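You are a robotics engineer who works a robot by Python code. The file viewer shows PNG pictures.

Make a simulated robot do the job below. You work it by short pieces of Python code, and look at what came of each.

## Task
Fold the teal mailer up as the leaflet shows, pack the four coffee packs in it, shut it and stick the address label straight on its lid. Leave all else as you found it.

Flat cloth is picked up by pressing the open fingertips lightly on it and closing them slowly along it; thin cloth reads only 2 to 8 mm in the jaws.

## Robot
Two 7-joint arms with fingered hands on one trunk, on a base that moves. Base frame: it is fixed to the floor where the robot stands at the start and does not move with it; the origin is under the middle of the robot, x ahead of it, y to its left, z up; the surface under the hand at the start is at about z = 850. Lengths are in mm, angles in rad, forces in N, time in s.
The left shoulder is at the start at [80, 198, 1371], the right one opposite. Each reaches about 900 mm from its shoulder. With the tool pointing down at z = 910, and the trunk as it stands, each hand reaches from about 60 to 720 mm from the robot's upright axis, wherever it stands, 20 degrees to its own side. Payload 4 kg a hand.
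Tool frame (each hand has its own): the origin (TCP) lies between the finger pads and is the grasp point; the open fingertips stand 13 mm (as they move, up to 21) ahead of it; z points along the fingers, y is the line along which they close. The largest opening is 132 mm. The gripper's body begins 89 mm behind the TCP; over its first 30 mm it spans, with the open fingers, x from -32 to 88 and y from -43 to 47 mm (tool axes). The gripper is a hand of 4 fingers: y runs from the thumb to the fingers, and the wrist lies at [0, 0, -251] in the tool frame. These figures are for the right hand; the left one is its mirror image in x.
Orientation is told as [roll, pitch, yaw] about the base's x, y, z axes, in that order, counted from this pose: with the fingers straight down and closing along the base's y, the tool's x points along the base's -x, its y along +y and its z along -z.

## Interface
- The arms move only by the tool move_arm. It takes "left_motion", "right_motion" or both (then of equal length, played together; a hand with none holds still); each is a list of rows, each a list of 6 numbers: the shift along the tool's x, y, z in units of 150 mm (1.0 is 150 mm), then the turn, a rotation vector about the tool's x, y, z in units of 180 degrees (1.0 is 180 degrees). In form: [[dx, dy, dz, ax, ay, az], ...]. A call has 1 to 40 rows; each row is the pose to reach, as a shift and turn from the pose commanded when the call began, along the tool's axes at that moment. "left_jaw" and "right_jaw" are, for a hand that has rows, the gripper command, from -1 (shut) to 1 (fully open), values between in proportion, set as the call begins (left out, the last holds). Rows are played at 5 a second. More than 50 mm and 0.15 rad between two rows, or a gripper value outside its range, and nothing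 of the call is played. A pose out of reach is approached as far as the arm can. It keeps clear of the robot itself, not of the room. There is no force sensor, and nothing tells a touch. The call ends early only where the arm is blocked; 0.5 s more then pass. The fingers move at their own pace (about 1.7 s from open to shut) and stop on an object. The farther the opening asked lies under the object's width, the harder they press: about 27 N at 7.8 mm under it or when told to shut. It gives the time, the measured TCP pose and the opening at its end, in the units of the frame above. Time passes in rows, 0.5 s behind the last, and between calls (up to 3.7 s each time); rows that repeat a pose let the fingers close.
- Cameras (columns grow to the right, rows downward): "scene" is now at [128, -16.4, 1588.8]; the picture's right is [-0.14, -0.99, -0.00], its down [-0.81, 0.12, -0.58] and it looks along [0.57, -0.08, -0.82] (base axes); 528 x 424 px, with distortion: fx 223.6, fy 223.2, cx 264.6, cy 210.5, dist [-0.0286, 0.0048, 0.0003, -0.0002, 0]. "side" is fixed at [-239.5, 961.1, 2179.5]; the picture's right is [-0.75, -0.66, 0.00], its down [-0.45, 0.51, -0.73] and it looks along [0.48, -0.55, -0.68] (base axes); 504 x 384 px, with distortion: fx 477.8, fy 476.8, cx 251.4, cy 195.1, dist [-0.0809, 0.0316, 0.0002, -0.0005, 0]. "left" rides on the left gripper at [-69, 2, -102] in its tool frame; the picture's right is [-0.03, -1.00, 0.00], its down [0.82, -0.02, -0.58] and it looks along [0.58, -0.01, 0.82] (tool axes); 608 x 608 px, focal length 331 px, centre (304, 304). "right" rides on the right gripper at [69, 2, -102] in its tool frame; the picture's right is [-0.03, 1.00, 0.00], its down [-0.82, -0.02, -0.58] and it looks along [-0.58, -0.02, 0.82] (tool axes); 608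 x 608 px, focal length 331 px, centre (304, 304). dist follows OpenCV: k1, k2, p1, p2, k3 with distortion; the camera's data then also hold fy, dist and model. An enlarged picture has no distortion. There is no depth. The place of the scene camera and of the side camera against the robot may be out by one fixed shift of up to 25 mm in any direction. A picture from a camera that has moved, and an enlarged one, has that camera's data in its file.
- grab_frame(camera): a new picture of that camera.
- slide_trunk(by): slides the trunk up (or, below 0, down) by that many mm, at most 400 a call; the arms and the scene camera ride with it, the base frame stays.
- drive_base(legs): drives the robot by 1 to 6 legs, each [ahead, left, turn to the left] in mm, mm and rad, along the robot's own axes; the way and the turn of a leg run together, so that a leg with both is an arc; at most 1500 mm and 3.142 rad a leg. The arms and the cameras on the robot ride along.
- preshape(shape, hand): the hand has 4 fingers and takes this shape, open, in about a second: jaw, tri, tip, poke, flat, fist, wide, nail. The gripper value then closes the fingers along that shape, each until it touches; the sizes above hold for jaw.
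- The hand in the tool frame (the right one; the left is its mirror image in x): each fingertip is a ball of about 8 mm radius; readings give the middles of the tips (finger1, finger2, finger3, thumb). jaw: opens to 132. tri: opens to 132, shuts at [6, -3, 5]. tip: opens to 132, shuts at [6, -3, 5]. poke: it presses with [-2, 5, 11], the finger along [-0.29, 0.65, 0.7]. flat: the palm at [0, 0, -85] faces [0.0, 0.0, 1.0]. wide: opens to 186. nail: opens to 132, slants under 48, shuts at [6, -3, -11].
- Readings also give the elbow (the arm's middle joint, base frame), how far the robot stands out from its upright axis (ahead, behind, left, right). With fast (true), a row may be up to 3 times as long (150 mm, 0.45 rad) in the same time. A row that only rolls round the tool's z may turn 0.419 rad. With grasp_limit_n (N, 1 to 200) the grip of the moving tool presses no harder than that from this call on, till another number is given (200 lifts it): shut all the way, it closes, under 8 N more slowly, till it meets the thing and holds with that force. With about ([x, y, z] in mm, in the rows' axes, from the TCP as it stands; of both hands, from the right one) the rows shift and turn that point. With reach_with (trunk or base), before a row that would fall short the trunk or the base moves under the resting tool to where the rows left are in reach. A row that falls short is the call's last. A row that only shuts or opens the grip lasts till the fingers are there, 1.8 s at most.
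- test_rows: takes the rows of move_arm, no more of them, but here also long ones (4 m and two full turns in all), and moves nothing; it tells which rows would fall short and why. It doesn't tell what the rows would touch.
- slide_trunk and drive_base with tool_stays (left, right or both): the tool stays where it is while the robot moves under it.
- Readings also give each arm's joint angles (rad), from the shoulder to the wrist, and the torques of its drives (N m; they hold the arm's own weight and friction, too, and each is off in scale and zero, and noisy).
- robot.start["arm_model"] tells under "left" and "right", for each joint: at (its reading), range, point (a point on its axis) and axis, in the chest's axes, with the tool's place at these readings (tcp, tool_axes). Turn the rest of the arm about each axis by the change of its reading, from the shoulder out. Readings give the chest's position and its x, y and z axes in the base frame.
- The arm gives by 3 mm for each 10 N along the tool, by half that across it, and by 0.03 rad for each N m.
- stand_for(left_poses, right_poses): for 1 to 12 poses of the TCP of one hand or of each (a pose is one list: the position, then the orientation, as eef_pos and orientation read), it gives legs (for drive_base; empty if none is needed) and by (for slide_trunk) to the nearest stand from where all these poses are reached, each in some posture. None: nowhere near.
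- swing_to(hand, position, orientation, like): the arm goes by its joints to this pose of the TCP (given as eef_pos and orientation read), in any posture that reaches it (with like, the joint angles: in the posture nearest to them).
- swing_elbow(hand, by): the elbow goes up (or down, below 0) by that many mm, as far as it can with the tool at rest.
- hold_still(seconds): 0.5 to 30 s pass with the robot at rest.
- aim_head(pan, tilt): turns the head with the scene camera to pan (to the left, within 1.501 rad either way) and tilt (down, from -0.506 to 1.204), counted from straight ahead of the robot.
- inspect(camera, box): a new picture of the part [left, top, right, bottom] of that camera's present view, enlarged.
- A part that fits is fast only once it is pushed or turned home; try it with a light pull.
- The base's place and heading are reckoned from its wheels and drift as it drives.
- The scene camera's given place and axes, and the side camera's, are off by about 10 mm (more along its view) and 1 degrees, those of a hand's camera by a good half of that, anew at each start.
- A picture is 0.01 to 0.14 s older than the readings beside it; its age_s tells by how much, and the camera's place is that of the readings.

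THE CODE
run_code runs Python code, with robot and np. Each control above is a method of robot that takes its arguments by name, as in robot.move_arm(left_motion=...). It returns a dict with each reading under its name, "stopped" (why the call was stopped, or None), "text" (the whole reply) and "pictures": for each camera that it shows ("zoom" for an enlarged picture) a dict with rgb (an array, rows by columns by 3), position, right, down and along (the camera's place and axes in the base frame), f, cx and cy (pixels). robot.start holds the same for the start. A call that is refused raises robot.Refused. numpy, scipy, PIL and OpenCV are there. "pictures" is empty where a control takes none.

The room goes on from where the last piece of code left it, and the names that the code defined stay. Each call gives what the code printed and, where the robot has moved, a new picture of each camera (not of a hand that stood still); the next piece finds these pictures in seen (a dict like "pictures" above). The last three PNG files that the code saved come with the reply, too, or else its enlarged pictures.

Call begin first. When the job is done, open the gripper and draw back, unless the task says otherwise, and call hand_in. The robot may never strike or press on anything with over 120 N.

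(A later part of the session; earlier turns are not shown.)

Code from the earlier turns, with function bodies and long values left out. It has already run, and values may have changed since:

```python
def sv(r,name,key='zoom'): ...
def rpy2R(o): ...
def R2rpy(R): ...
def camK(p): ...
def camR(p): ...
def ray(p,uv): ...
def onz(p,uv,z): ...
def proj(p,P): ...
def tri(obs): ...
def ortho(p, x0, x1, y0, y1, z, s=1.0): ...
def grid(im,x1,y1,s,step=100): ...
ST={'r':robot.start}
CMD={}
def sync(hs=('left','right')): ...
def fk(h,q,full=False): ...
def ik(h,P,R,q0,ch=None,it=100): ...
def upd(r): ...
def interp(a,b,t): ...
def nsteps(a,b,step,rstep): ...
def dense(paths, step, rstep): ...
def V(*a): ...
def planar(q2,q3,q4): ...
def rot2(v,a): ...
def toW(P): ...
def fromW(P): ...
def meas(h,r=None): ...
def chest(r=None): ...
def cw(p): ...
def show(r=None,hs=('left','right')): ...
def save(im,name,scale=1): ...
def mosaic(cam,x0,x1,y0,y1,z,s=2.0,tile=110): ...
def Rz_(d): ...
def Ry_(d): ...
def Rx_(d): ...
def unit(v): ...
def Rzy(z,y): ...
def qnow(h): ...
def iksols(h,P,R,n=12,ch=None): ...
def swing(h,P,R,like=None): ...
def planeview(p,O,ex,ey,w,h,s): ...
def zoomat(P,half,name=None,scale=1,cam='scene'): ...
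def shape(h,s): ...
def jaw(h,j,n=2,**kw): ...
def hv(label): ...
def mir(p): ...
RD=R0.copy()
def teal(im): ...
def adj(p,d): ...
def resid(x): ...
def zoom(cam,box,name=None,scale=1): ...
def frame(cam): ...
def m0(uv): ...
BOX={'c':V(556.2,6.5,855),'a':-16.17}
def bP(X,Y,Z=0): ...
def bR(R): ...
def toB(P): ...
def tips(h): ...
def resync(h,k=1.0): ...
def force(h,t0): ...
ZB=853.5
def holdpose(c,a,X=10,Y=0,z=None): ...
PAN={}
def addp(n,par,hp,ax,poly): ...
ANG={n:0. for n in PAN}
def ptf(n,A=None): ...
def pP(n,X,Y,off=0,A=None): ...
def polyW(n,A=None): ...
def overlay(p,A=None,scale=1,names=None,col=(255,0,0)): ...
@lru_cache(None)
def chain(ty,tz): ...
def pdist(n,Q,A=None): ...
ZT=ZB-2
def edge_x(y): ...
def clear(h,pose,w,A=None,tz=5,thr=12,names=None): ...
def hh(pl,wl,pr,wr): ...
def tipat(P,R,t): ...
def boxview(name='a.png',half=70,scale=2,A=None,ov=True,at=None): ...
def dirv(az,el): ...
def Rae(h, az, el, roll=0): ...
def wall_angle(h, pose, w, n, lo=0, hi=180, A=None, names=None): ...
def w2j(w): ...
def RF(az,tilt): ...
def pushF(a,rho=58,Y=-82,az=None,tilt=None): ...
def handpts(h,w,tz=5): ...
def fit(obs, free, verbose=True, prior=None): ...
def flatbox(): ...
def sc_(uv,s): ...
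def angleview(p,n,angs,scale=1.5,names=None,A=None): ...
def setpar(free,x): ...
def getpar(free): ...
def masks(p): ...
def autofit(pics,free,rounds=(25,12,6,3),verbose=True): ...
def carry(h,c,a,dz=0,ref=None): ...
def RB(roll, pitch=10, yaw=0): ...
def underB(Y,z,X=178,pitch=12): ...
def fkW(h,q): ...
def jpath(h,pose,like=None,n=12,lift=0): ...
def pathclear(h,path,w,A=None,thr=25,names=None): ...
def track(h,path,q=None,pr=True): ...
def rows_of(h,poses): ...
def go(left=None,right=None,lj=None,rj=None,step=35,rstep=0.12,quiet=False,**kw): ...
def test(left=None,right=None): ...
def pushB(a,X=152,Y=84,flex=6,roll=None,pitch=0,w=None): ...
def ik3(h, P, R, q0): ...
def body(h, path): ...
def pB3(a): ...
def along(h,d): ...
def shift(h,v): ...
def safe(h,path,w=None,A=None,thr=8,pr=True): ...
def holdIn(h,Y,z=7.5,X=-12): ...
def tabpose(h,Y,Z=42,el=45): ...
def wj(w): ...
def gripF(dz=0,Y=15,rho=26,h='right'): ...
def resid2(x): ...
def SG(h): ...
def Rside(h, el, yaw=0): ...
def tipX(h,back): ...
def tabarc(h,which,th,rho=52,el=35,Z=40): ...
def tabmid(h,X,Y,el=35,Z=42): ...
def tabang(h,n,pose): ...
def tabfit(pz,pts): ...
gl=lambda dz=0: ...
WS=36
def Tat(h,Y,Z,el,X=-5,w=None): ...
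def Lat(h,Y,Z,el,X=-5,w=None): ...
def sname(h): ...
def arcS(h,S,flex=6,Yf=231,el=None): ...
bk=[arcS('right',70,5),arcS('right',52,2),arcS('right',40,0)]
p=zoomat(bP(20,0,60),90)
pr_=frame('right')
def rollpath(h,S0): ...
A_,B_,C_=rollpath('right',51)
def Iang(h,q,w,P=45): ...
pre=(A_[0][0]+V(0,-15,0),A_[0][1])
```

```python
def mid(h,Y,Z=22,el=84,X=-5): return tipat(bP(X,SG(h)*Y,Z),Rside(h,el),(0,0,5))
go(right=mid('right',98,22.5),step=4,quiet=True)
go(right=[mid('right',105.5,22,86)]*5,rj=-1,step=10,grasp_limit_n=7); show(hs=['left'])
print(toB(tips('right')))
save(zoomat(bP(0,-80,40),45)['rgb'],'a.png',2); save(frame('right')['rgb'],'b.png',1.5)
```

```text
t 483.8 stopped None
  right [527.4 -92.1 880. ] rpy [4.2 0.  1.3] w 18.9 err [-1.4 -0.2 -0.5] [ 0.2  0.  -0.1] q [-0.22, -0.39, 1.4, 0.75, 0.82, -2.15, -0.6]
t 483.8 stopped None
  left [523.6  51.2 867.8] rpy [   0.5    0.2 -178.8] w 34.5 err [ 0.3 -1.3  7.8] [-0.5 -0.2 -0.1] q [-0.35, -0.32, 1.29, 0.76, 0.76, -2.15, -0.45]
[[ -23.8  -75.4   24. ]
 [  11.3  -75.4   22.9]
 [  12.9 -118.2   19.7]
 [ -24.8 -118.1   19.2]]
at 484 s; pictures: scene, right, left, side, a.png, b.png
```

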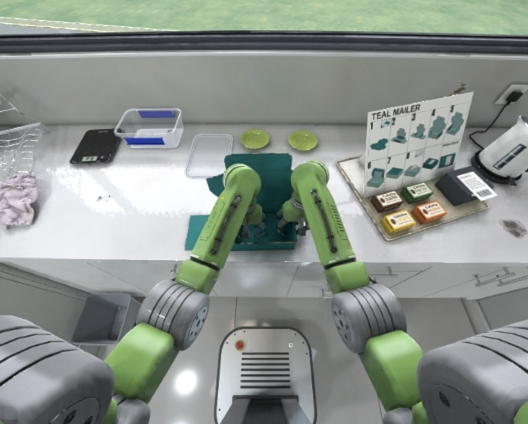

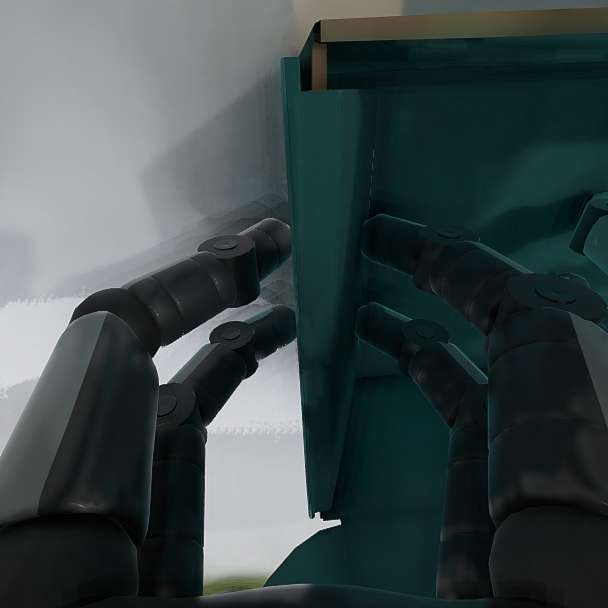

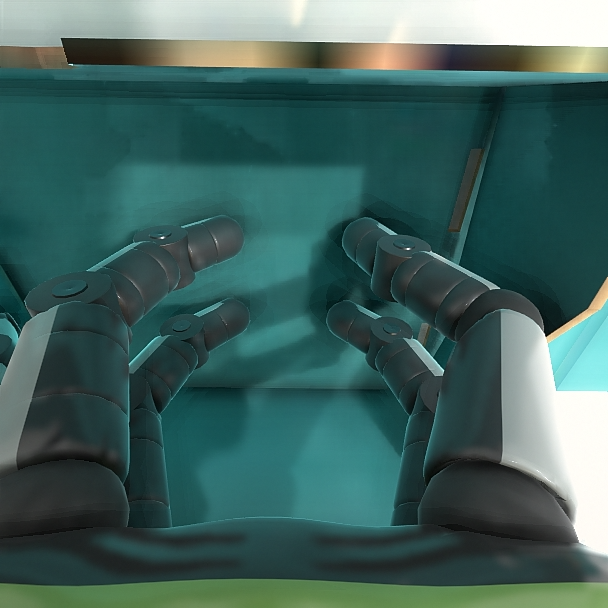

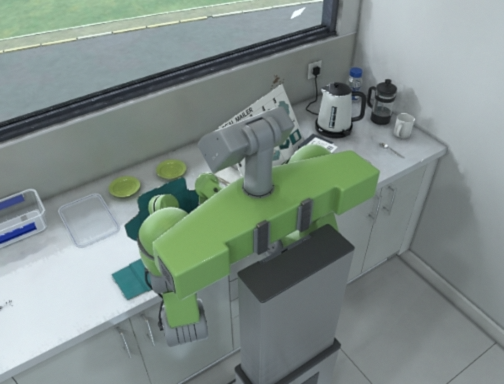

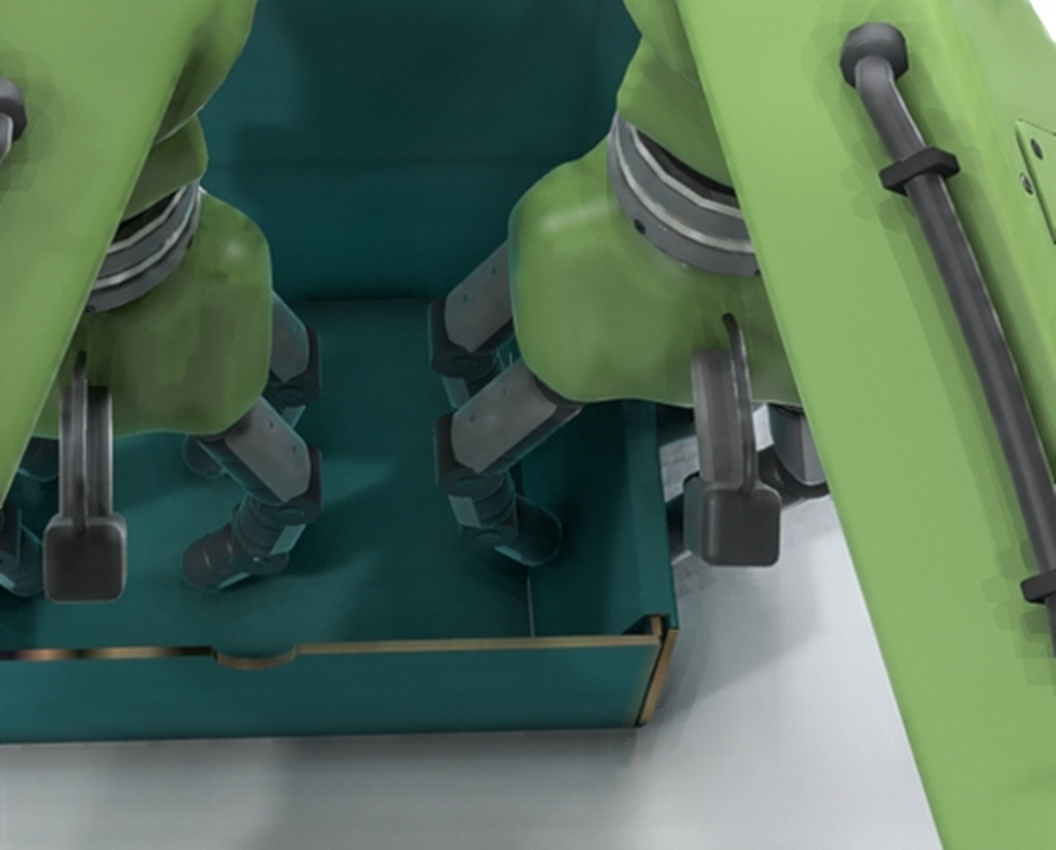

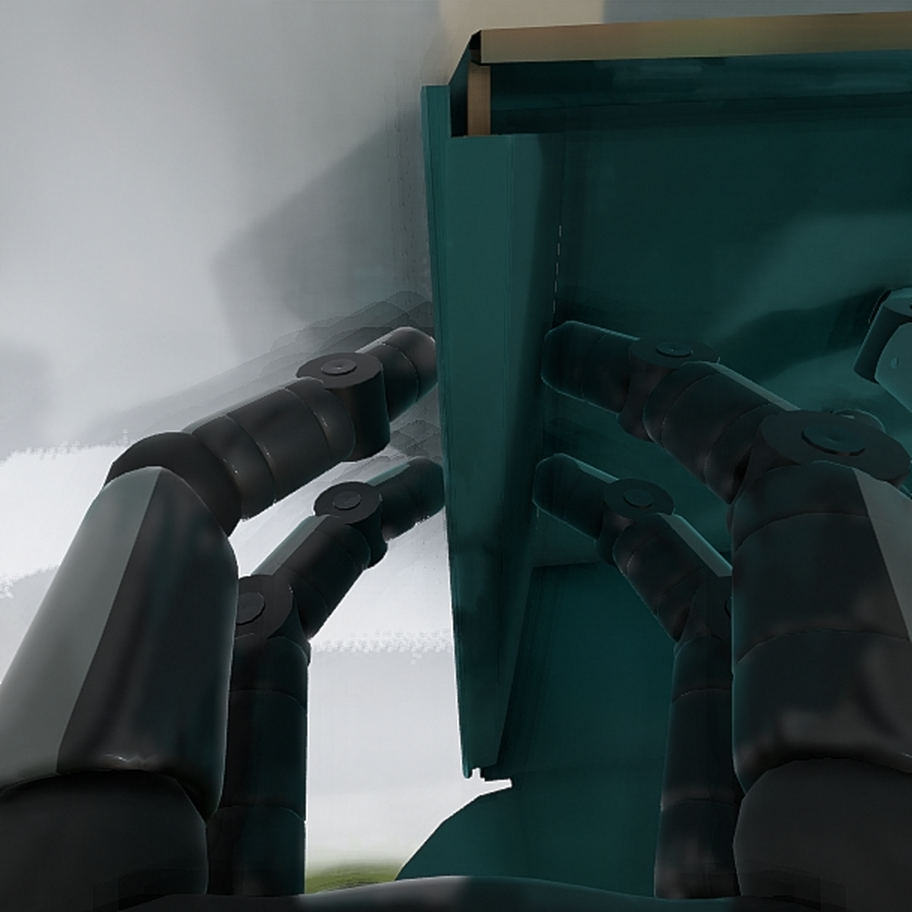

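```python
for f in (14,200):
    jaw('right',-1,n=6,grasp_limit_n=f); print(f,ST['r']['right_grip_width'],toB(tips('right'))[:,1:].ravel())
show()
save(zoomat(bP(0,-80,40),45)['rgb'],'a.png',2); save(frame('right')['rgb'],'b.png',1.5)
```

```text
14 18.1 [ -84.7   21.5  -84.    22.1 -116.6   19.3 -115.6   20.3]
200 12.5 [ -93.6   22.3  -93.5   21.3 -112.5   20.5 -112.1   21.1]
t 487.6 stopped None
  left [525.6  53.2 868.4] rpy [   0.1    0.6 -178.9] w 36.5 err [2.2 0.8 8.4] [-0.  -0.6 -0.2] q [-0.35, -0.33, 1.3, 0.78, 0.74, -2.15, -0.46]
  right [527.4 -94.9 876.4] rpy [3.8 0.2 1.3] w 12.5 err [-1.5 -3.  -4.1] [-0.2  0.2 -0.2] q [-0.22, -0.4, 1.39, 0.75, 0.82, -2.15, -0.61]
at 488 s; pictures: scene, right, side, a.png, b.png
```

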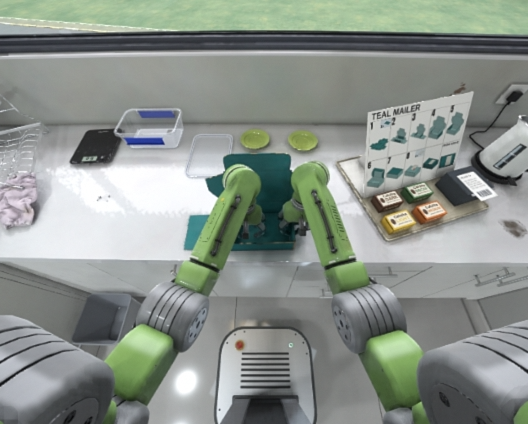

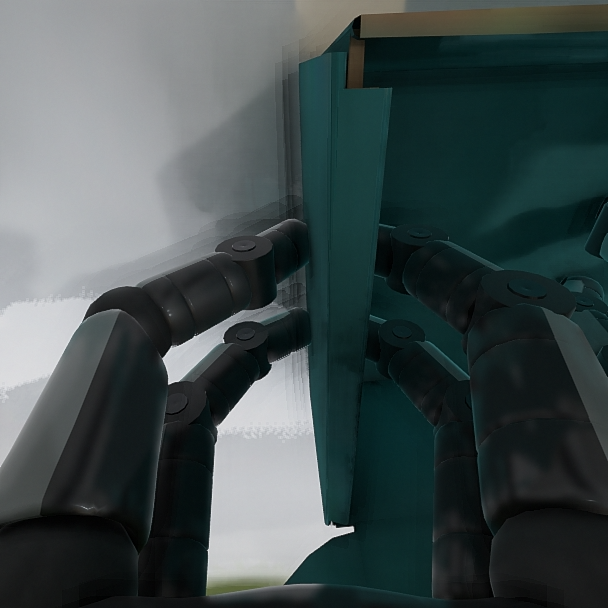

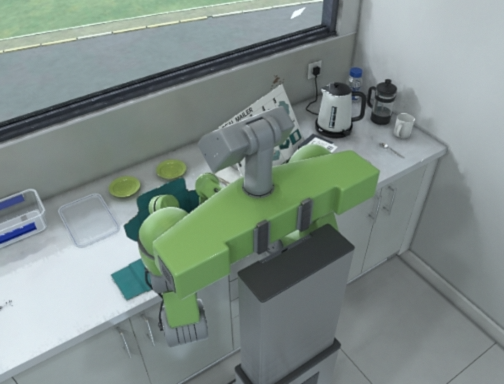

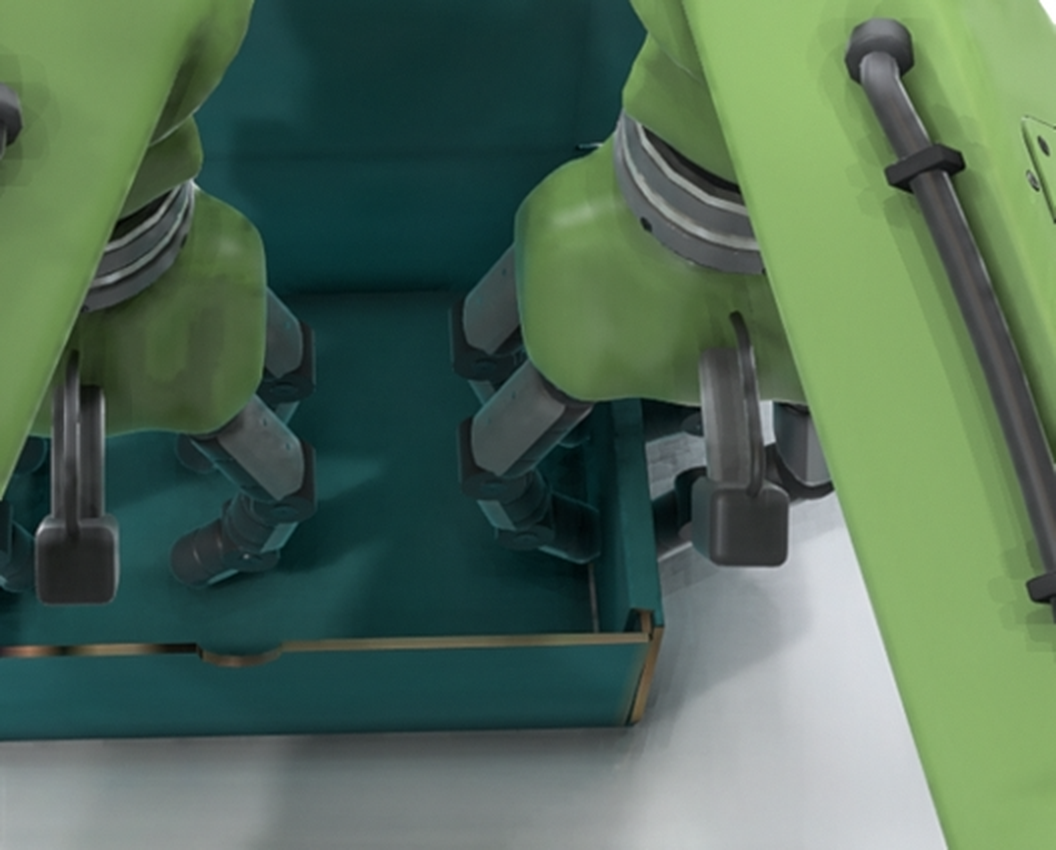

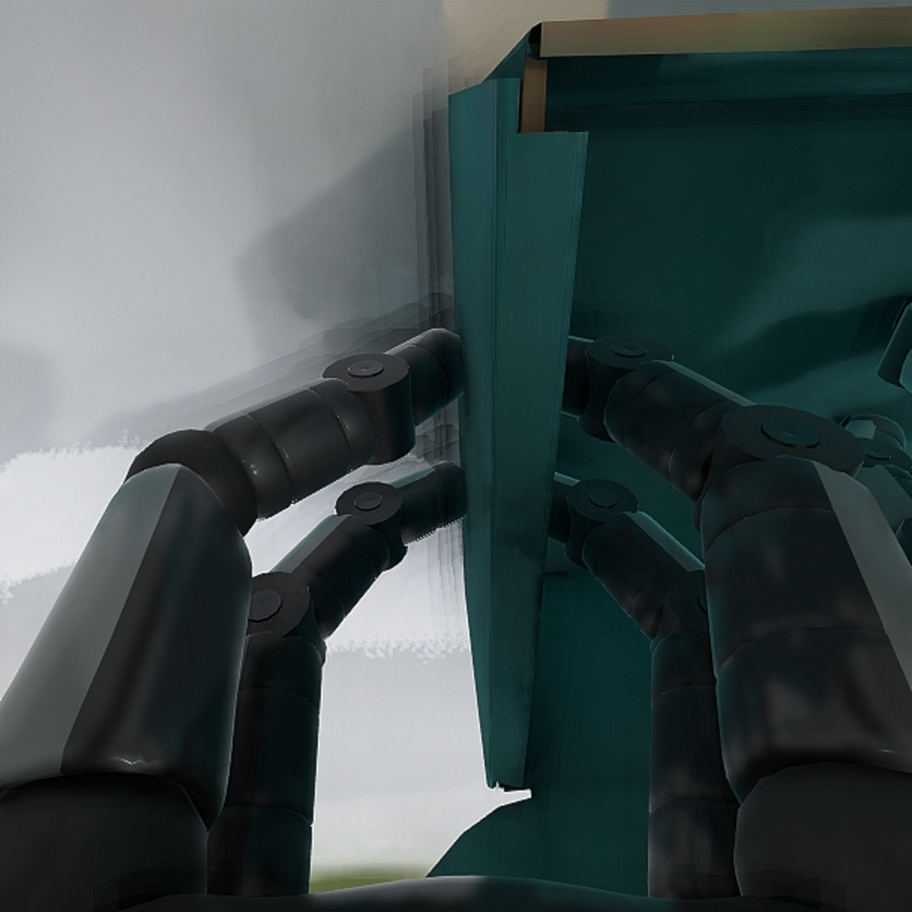

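```python
jaw('right',w2j(30),n=5)
go(right=shift('right',(0,0,35)),step=10,quiet=True)
go(right=[shift('right',(0,0,45)),(bP(-5,-150,130),Rside('right',70))],step=15)
ANG.update(SR=90,PR=90,IR=90,FR=90,BR=90)
save(zoomat(bP(0,-80,40),36)['rgb'],'a.png',2)
save(zoomat(bP(0,-100,10),120,cam='right')['rgb'],'b.png',1.5)
```

```text
t 493.7 stopped None
  right [ 528.4 -136.5  981.7] rpy [19.9  0.   1.3] w 30.6 err [-1.6 -0.4 -1.8] [-0.1 -0.  -0.1] q [0.06, -0.47, 1.68, 0.7, 1.33, -2.47, -0.56]
at 494 s; pictures: scene, right, side, a.png, b.png
```

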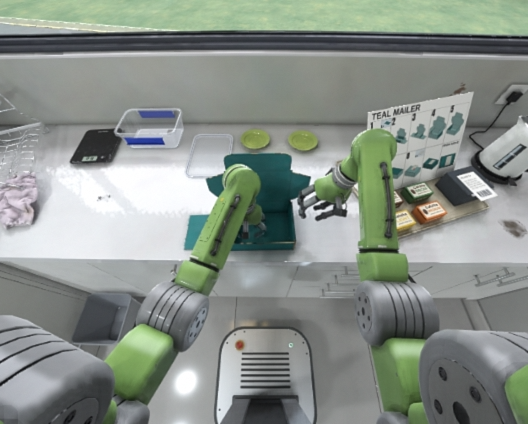

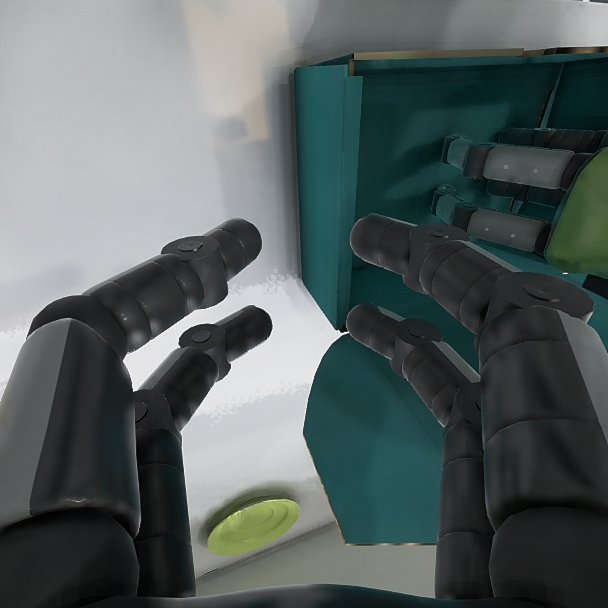

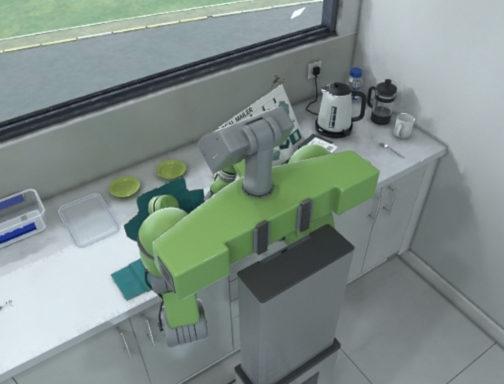

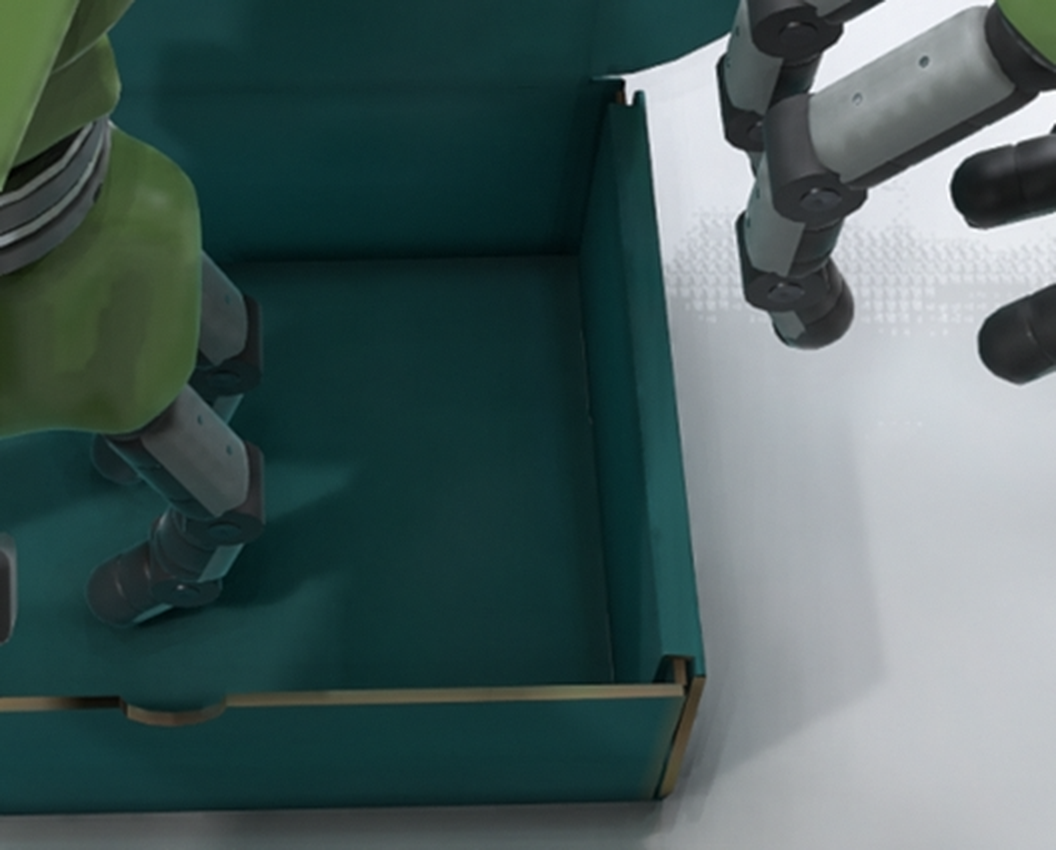

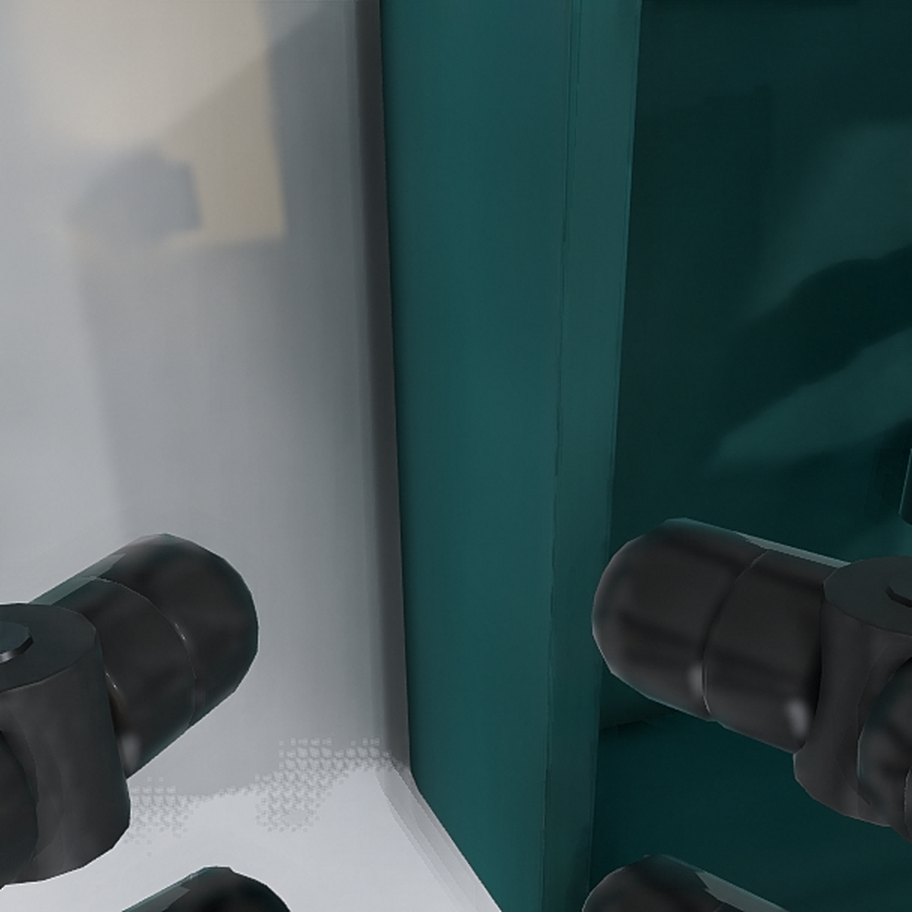

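```python
go(left=shift('left',(0,0,20)),step=8,quiet=True); resync('left',0.7)
path=[shift('left',(0,0,85)),(bP(-5,170,115),Rside('left',65)),Tat('left',285,45,35)]
safe('left',path,36); go(left=path,step=25,quiet=True); resync('left',0.8)
ANG['B']=86
p=zoomat(bP(20,0,60),85); autofit([p,frame('left'),frame('right')],['x','y','a','B','lid'])
save(overlay(p,scale=2),'a.png')
```

```text
left body (-0.15, [0.23, -0.41, 1.49, 0.85, 1.54, -2.61, -0.54]) clear {}
{'x': 530.6, 'y': 15.5, 'a': 1.2, 'B': 86.0, 'lid': -0.0} n 596 med 0.78
at 499 s; pictures: scene, left, side, a.png
```

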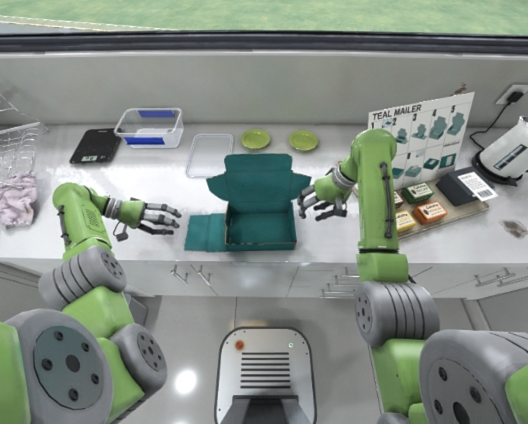

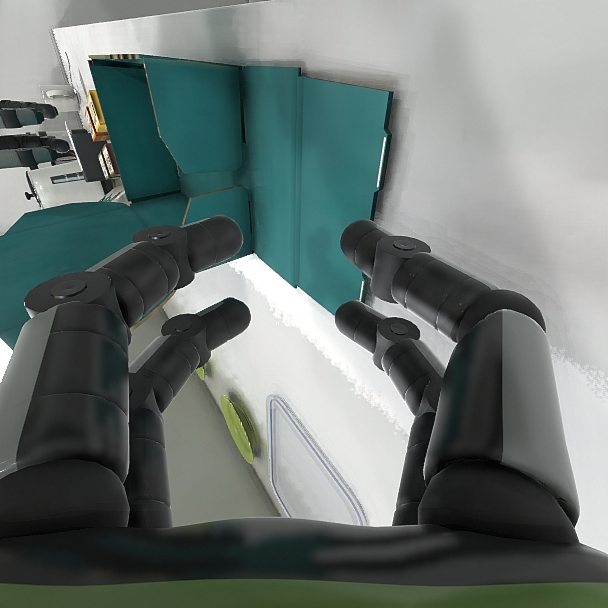

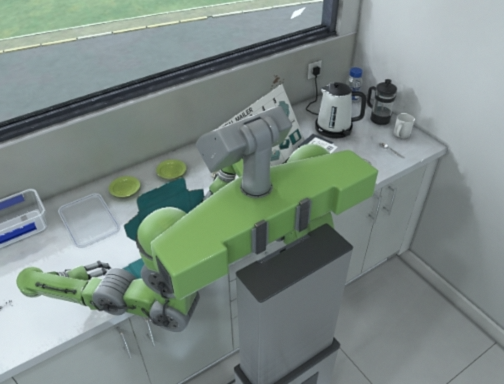

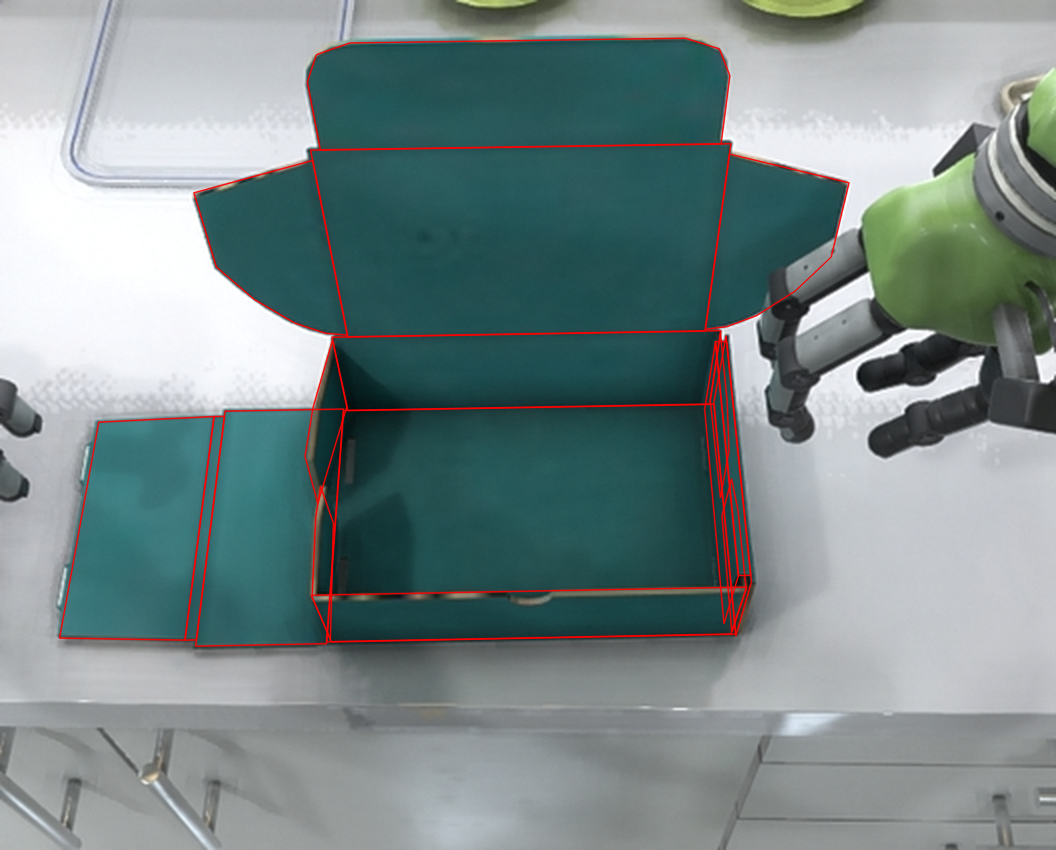

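```python
path=[(bP(-50,-80,112),bR(Rz_(45)@Rx_(8)@RD)),gripF(78)]
safe('right',path+[gripF()],36)
go(right=path,rj=w2j(36),quiet=True); resync('right',0.8); go(right=gripF(78),quiet=True)
go(right=gripF(),step=12,quiet=True); jaw('right',-1,n=4)
R0_=CMD['right']; BOX0=(BOX['c'].copy(),BOX['a'])
Rup=(R0_[0]+V(0,0,26),bR(Rx_(4))@bR(np.eye(3)).T@R0_[1])
safe('right',[Rup]); go(right=Rup,step=5,rstep=0.02)
BOX['c'][2]+=15; setpar(['tx','ty'],[4,7])
p=zoomat(bP(20,0,60),90); pl_=frame('left'); autofit([p,pl_],['x','y','z','a','tx','ty','B','SL'])
print([pP('IL',X,248)-V(0,0,ZT) for X in (-50,-23,13)])
save(overlay(pl_,scale=1.5),'b.png')
```

```text
right body (-0.23, [-0.04, -0.45, 1.63, 0.76, 1.35, -2.58, -0.65]) clear {}
right body (-0.61, [-0.57, -0.39, 1.21, 1.1, 0.99, -2.42, -1.64]) clear 
t 509.3 stopped None
  right [457.1  29.1 903.2] rpy [ 0.1 -4.3 91.3] w 0.3 err [-0.9  0.1 -1.3] [0.3 0.1 0.1] q [-0.58, -0.41, 1.26, 1.06, 0.96, -2.38, -1.66]
{'x': 529.0, 'y': 17.2, 'z': 874.6, 'a': 0.8, 'tx': 3.9, 'ty': 4.5, 'B': 85.8, 'SL': 1.4} n 487 med 0.63
[array([476. , 263.4,  46.6]), array([502.9, 263.9,  44.5]), array([538.8, 264.6,  41.6])]
at 509 s; pictures: scene, right, side, b.png
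```

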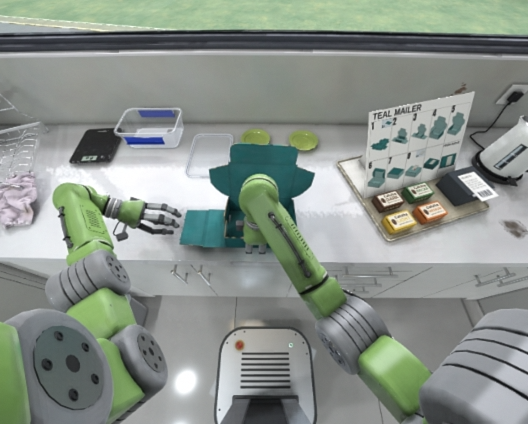

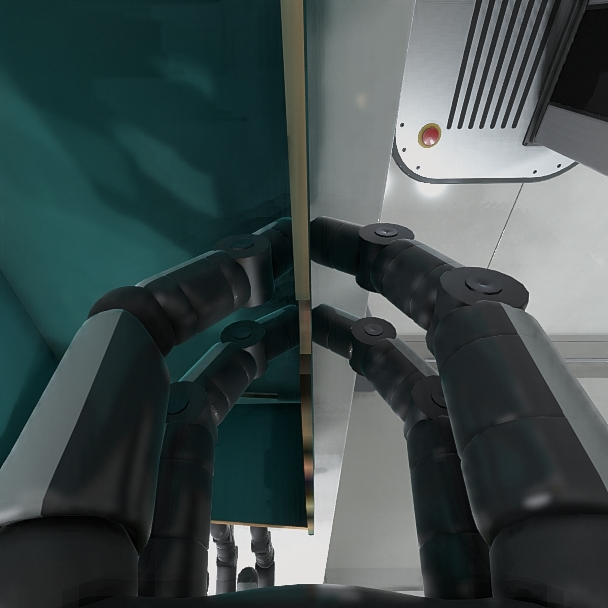

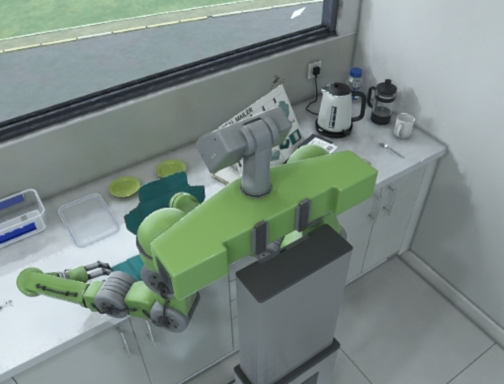

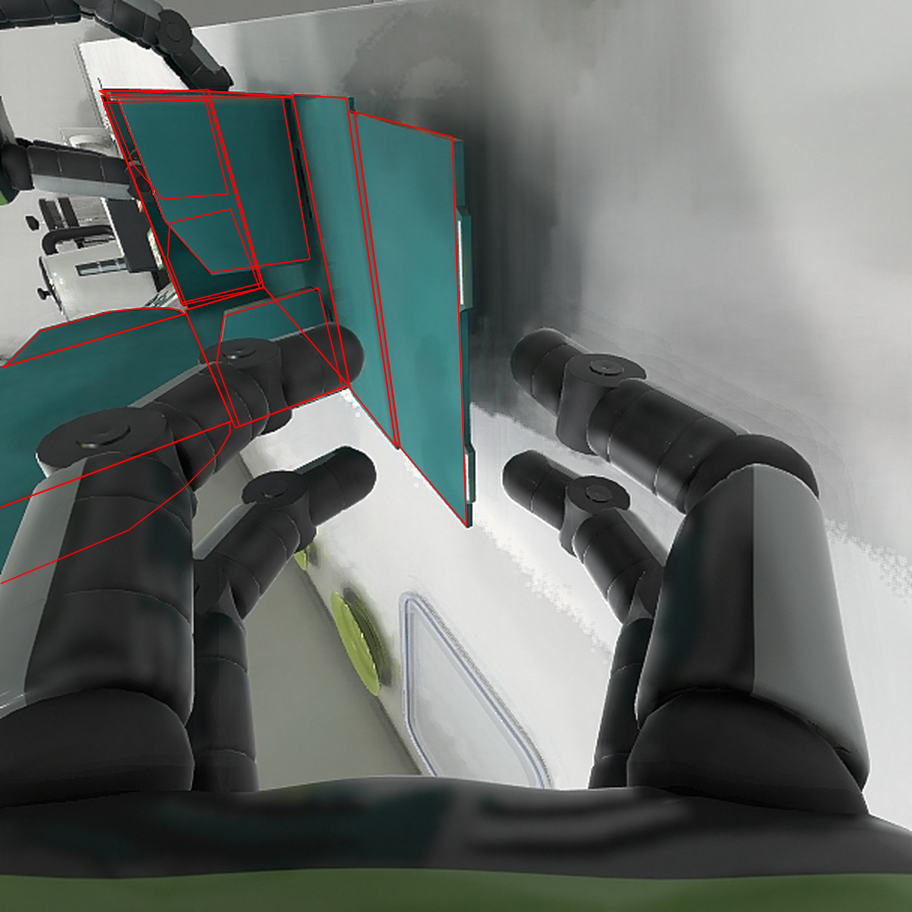

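```python
lifted=BOX['c'].copy(); BOX['c'][2]=ZB
ins=[Tat('left',285,21,35),Tat('left',231,21,35)]
BOX['c']=lifted.copy()
print([clear('left',q,WS) for q in ins]); safe('left',ins)
go(left=ins[0],step=10,quiet=True); go(left=ins[1],step=6)
go(right=(R0_[0]+V(0,0,1),R0_[1]),step=5,rstep=0.02,quiet=True)
jaw('right',w2j(36),n=3)
BOX['c']=BOX0[0].copy(); BOX['a']=BOX0[1]; flatbox(); ANG['SL']=10
go(right=shift('right',(0,0,78)),step=20,quiet=True)
p=zoomat(bP(20,0,60),90); pl_=frame('left'); autofit([p,pl_],['x','y','a','z','tx','B','SL'])
save(overlay(p,scale=2),'a.png')
flatbox()
hr=holdIn('right',-36,z=6.5,X=-8)
path=[(bP(-40,-15,102),bR(Rz_(45)@RD)),(hr[0]+V(0,0,94),hr[1]),(hr[0]+V(0,0,24),hr[1])]
safe('right',path,36,thr=12)
```

```text
[{'table': (8.7, -9)}, {'IL': (8.0, 4), 'table': (8.7, -9)}]
left body (-0.46, [0.57, -0.06, 1.12, 0.42, 1.89, -2.57, -0.95]) clear 
t 512.5 stopped None
  left [519.4 237.8 898.3] rpy [  54.9    0.2 -179.4] w 36.3 err [-1.6  0.5 -0.4] [ 0.1 -0.2 -0.2] q [0.57, -0.07, 1.14, 0.41, 1.89, -2.57, -0.96]
{'x': 532.1, 'y': 16.2, 'a': 1.6, 'z': 859.1, 'tx': 2.8, 'B': 86.7, 'SL': 7.1} n 504 med 0.86
right body (-0.6, [-0.57, -0.4, 1.5, 0.86, 1.04, -2.56, -1.29]) clear {'PR': (3.0, -43), 'IR': (3.0, -43), 'FR': (8.3, -37), 'SR': (8.6, -43), 'BR': (10.5, -32)}
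at 517 s; pictures: scene, right, left, side, a.png
```

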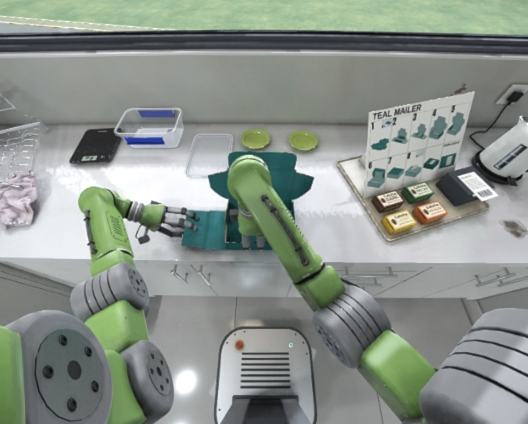

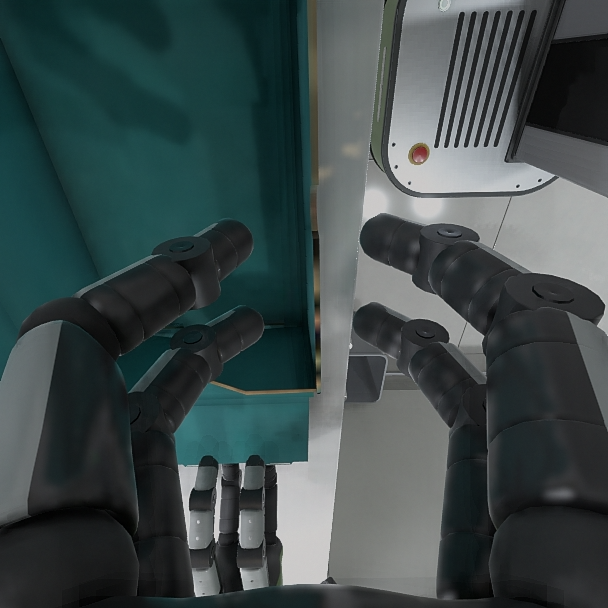

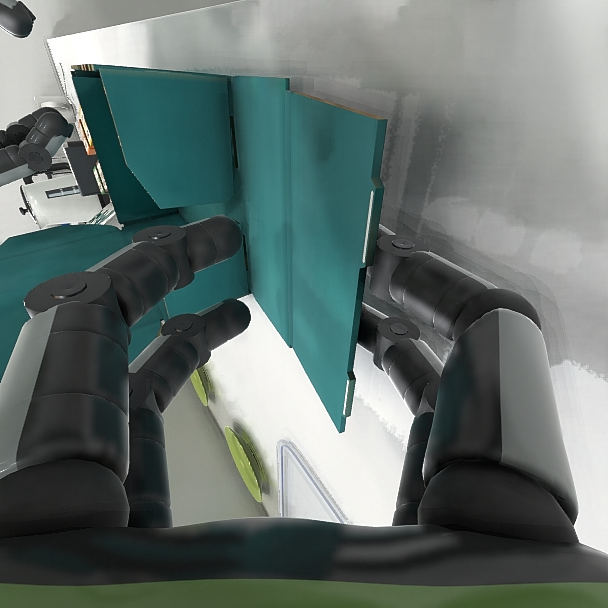

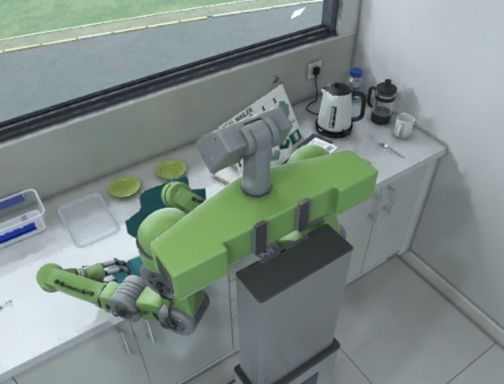

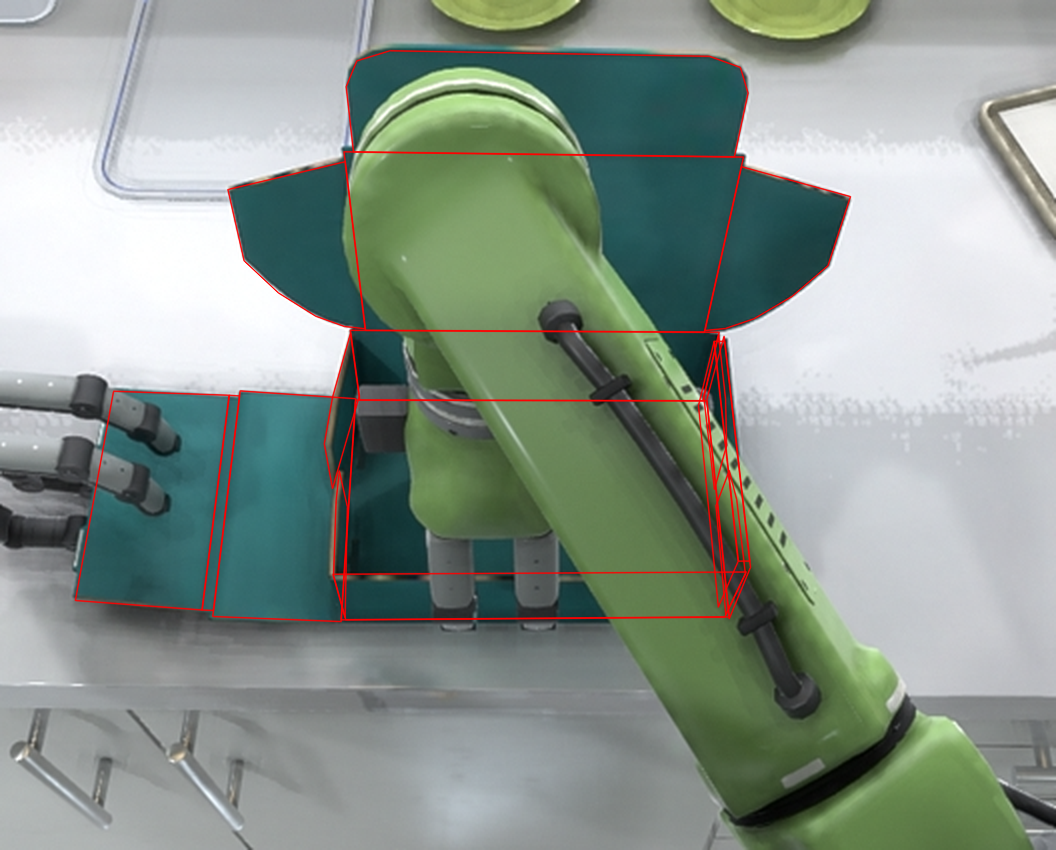

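```python
import inspect as _insp
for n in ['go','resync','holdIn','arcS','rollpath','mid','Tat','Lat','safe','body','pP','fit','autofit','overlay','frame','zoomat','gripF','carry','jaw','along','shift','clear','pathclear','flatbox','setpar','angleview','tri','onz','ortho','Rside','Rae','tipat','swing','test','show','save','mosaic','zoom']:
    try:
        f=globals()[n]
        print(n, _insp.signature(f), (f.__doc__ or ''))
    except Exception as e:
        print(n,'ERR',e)
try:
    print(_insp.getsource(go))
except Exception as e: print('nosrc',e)
print(BOX); print(ANG); show()
```

```text
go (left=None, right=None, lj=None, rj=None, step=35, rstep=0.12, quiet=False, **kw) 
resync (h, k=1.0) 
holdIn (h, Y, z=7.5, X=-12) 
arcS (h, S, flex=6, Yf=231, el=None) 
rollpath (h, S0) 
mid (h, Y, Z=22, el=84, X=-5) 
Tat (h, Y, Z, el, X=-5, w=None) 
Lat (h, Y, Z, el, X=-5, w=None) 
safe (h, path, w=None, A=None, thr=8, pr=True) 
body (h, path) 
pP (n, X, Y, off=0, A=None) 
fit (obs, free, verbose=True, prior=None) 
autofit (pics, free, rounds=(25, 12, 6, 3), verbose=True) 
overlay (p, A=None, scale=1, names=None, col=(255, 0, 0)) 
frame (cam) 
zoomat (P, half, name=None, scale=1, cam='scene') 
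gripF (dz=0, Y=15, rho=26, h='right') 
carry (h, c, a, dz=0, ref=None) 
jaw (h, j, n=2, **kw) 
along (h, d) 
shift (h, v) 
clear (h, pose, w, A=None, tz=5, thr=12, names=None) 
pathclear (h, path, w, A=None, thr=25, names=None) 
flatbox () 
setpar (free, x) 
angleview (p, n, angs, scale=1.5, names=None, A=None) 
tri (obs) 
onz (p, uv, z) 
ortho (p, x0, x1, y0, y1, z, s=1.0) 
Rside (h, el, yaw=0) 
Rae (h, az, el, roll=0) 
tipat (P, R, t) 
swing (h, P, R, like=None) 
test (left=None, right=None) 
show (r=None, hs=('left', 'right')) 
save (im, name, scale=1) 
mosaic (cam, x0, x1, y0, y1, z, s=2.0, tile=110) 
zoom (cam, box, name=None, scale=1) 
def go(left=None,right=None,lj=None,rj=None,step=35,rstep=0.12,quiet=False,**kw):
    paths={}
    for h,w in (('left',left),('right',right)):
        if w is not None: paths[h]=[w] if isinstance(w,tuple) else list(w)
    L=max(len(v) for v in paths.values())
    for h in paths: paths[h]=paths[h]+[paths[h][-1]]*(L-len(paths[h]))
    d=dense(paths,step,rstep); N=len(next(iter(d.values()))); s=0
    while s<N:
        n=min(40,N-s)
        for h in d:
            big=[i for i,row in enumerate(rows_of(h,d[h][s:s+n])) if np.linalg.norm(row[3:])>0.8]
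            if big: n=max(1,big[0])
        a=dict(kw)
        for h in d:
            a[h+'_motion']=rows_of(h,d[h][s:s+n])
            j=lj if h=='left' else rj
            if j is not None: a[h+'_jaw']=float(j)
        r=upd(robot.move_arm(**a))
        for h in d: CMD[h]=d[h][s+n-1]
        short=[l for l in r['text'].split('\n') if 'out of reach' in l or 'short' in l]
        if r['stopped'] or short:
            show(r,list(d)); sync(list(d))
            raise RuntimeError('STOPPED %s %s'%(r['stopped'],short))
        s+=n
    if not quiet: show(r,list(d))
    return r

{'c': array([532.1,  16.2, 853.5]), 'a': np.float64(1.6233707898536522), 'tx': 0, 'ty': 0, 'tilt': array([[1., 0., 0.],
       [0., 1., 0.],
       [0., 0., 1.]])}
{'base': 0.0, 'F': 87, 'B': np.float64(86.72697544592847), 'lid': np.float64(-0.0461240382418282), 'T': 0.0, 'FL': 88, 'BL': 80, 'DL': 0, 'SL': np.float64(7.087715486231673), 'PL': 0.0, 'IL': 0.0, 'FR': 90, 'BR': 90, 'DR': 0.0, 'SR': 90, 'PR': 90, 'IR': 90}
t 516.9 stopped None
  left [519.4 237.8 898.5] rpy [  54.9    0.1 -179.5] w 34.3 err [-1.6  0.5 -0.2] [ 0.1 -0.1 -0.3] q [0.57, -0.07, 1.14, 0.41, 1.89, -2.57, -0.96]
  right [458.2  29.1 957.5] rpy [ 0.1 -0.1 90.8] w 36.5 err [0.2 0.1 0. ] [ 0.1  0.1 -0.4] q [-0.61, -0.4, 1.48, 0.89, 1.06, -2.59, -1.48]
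at 517 s; pictures: none, as the robot has not moved
```

```python
print(PAN)
p=frame('scene'); save(overlay(p,scale=2),'a.png')
```

```text
{'base': {'par': None, 'hp': array([ 0.,  0., -1.]), 'ax': array([1., 0., 0.]), 'poly': array([[ -71. , -107.5,   -1. ],
       [  71. , -107.5,   -1. ],
       [  71. ,  107.5,   -1. ],
       [ -71. ,  107.5,   -1. ]])}, 'F': {'par': 'base', 'hp': array([-71.,   0.,  -1.]), 'ax': array([0., 1., 0.]), 'poly': array([[ -71. , -105. ,   -1. ],
       [-139.5, -105. ,   -1. ],
       [-139.5,  105. ,   -1. ],
       [ -71. ,  105. ,   -1. ]])}, 'B': {'par': 'base', 'hp': array([71.,  0., -1.]), 'ax': array([ 0., -1.,  0.]), 'poly': array([[  71. , -105. ,   -1. ],
       [ 139.5, -105. ,   -1. ],
       [ 139.5,  105. ,   -1. ],
       [  71. ,  105. ,   -1. ]])}, 'lid': {'par': 'B', 'hp': array([139.5,   0. ,  -1. ]), 'ax': array([ 0., -1.,  0.]), 'poly': array([[139.5, -96.5,  -1. ],
       [277.5, -96.5,  -1. ],
       [277.5,  96.5,  -1. ],
       [139.5,  96.5,  -1. ]])}, 'T': {'par': 'lid', 'hp': array([277.5,   0. ,  -1. ]), 'ax': array([ 0., -1.,  0.]), 'poly': array([[277.5, -92. ,  -1. ],
       [318. , -92. ,  -1. ],
       [333. , -86. ,  -1. ],
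       [339. , -71. ,  -1. ],
       [339. ,  71. ,  -1. ],
       [333. ,  86. ,  -1. ],
       [318. ,  92. ,  -1. ],
       [277.5,  92. ,  -1. ]])}, 'FL': {'par': 'F', 'hp': array([  0., 105.,  -1.]), 'ax': array([1., 0., 0.]), 'poly': array([[ -75.,  105.,   -1.],
       [ -75.,  171.,   -1.],
       [-122.,  171.,   -1.],
       [-134.,  148.,   -1.],
       [-137.,  105.,   -1.]])}, 'BL': {'par': 'B', 'hp': array([  0., 105.,  -1.]), 'ax': array([1., 0., 0.]), 'poly': array([[ 75., 105.,  -1.],
       [ 75., 171.,  -1.],
       [122., 171.,  -1.],
       [134., 148.,  -1.],
       [137., 105.,  -1.]])}, 'DL': {'par': 'lid', 'hp': array([ 0. , 96.5, -1. ]), 'ax': array([1., 0., 0.]), 'poly': array([[141. ,  96.5,  -1. ],
       [143. , 108. ,  -1. ],
       [152. , 123. ,  -1. ],
       [172. , 141. ,  -1. ],
       [198. , 155.5,  -1. ],
       [251. , 155.5,  -1. ],
       [271. ,  96.5,  -1. ]])}, 'SL': {'par': 'base', 'hp': array([  0. , 107.5,  -1. ]), 'ax': array([1., 0., 0.]), 'poly': array([[-72. , 107.5,  -1. ],
       [-72. , 176. ,  -1. ],
       [ 72. , 176. ,  -1. ],
       [ 72. , 107.5,  -1. ]])}, 'PL': {'par': 'SL', 'hp': array([  0., 176.,  -1.]), 'ax': array([1., 0., 0.]), 'poly': array([[-68.5, 176. ,  -1. ],
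       [-68.5, 182. ,  -1. ],
       [ 68.5, 182. ,  -1. ],
       [ 68.5, 176. ,  -1. ]])}, 'IL': {'par': 'PL', 'hp': array([  0., 182.,  -1.]), 'ax': array([1., 0., 0.]), 'poly': array([[-68.5, 182. ,  -1. ],
       [-66. , 248. ,  -1. ],
       [ 66. , 248. ,  -1. ],
       [ 68.5, 182. ,  -1. ]])}, 'FR': {'par': 'F', 'hp': array([   0., -105.,   -1.]), 'ax': array([-1.,  0.,  0.]), 'poly': array([[ -75., -105.,   -1.],
       [ -75., -171.,   -1.],
       [-122., -171.,   -1.],
       [-134., -148.,   -1.],
       [-137., -105.,   -1.]])}, 'BR': {'par': 'B', 'hp': array([   0., -105.,   -1.]), 'ax': array([-1.,  0.,  0.]), 'poly': array([[  75., -105.,   -1.],
       [  75., -171.,   -1.],
       [ 122., -171.,   -1.],
       [ 134., -148.,   -1.],
       [ 137., -105.,   -1.]])}, 'DR': {'par': 'lid', 'hp': array([  0. , -96.5,  -1. ]), 'ax': array([-1.,  0.,  0.]), 'poly': array([[ 141. ,  -96.5,   -1. ],
       [ 143. , -108. ,   -1. ],
       [ 152. , -123. ,   -1. ],
       [ 172. , -141. ,   -1. ],
       [ 198. , -155.5,   -1. ],
       [ 251. , -155.5,   -1. ],
       [ 271. ,  -96.5,   -1. ]])}, 'SR': {'par': 'base', 'hp': array([   0. , -107.5,   -1. ]), 'ax': array([-1.,  0.,  0.]), 'poly': array([[ -72. , -107.5,   -1. ],
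       [ -72. , -176. ,   -1. ],
       [  72. , -176. ,   -1. ],
       [  72. , -107.5,   -1. ]])}, 'PR': {'par': 'SR', 'hp': array([   0., -176.,   -1.]), 'ax': array([-1.,  0.,  0.]), 'poly': array([[ -68.5, -176. ,   -1. ],
       [ -68.5, -182. ,   -1. ],
       [  68.5, -182. ,   -1. ],
       [  68.5, -176. ,   -1. ]])}, 'IR': {'par': 'PR', 'hp': array([   0., -182.,   -1.]), 'ax': array([-1.,  0.,  0.]), 'poly': array([[ -68.5, -182. ,   -1. ],
       [ -66. , -248. ,   -1. ],
       [  66. , -248. ,   -1. ],
       [  68.5, -182. ,   -1. ]])}}
at 517 s; pictures: a.png
```

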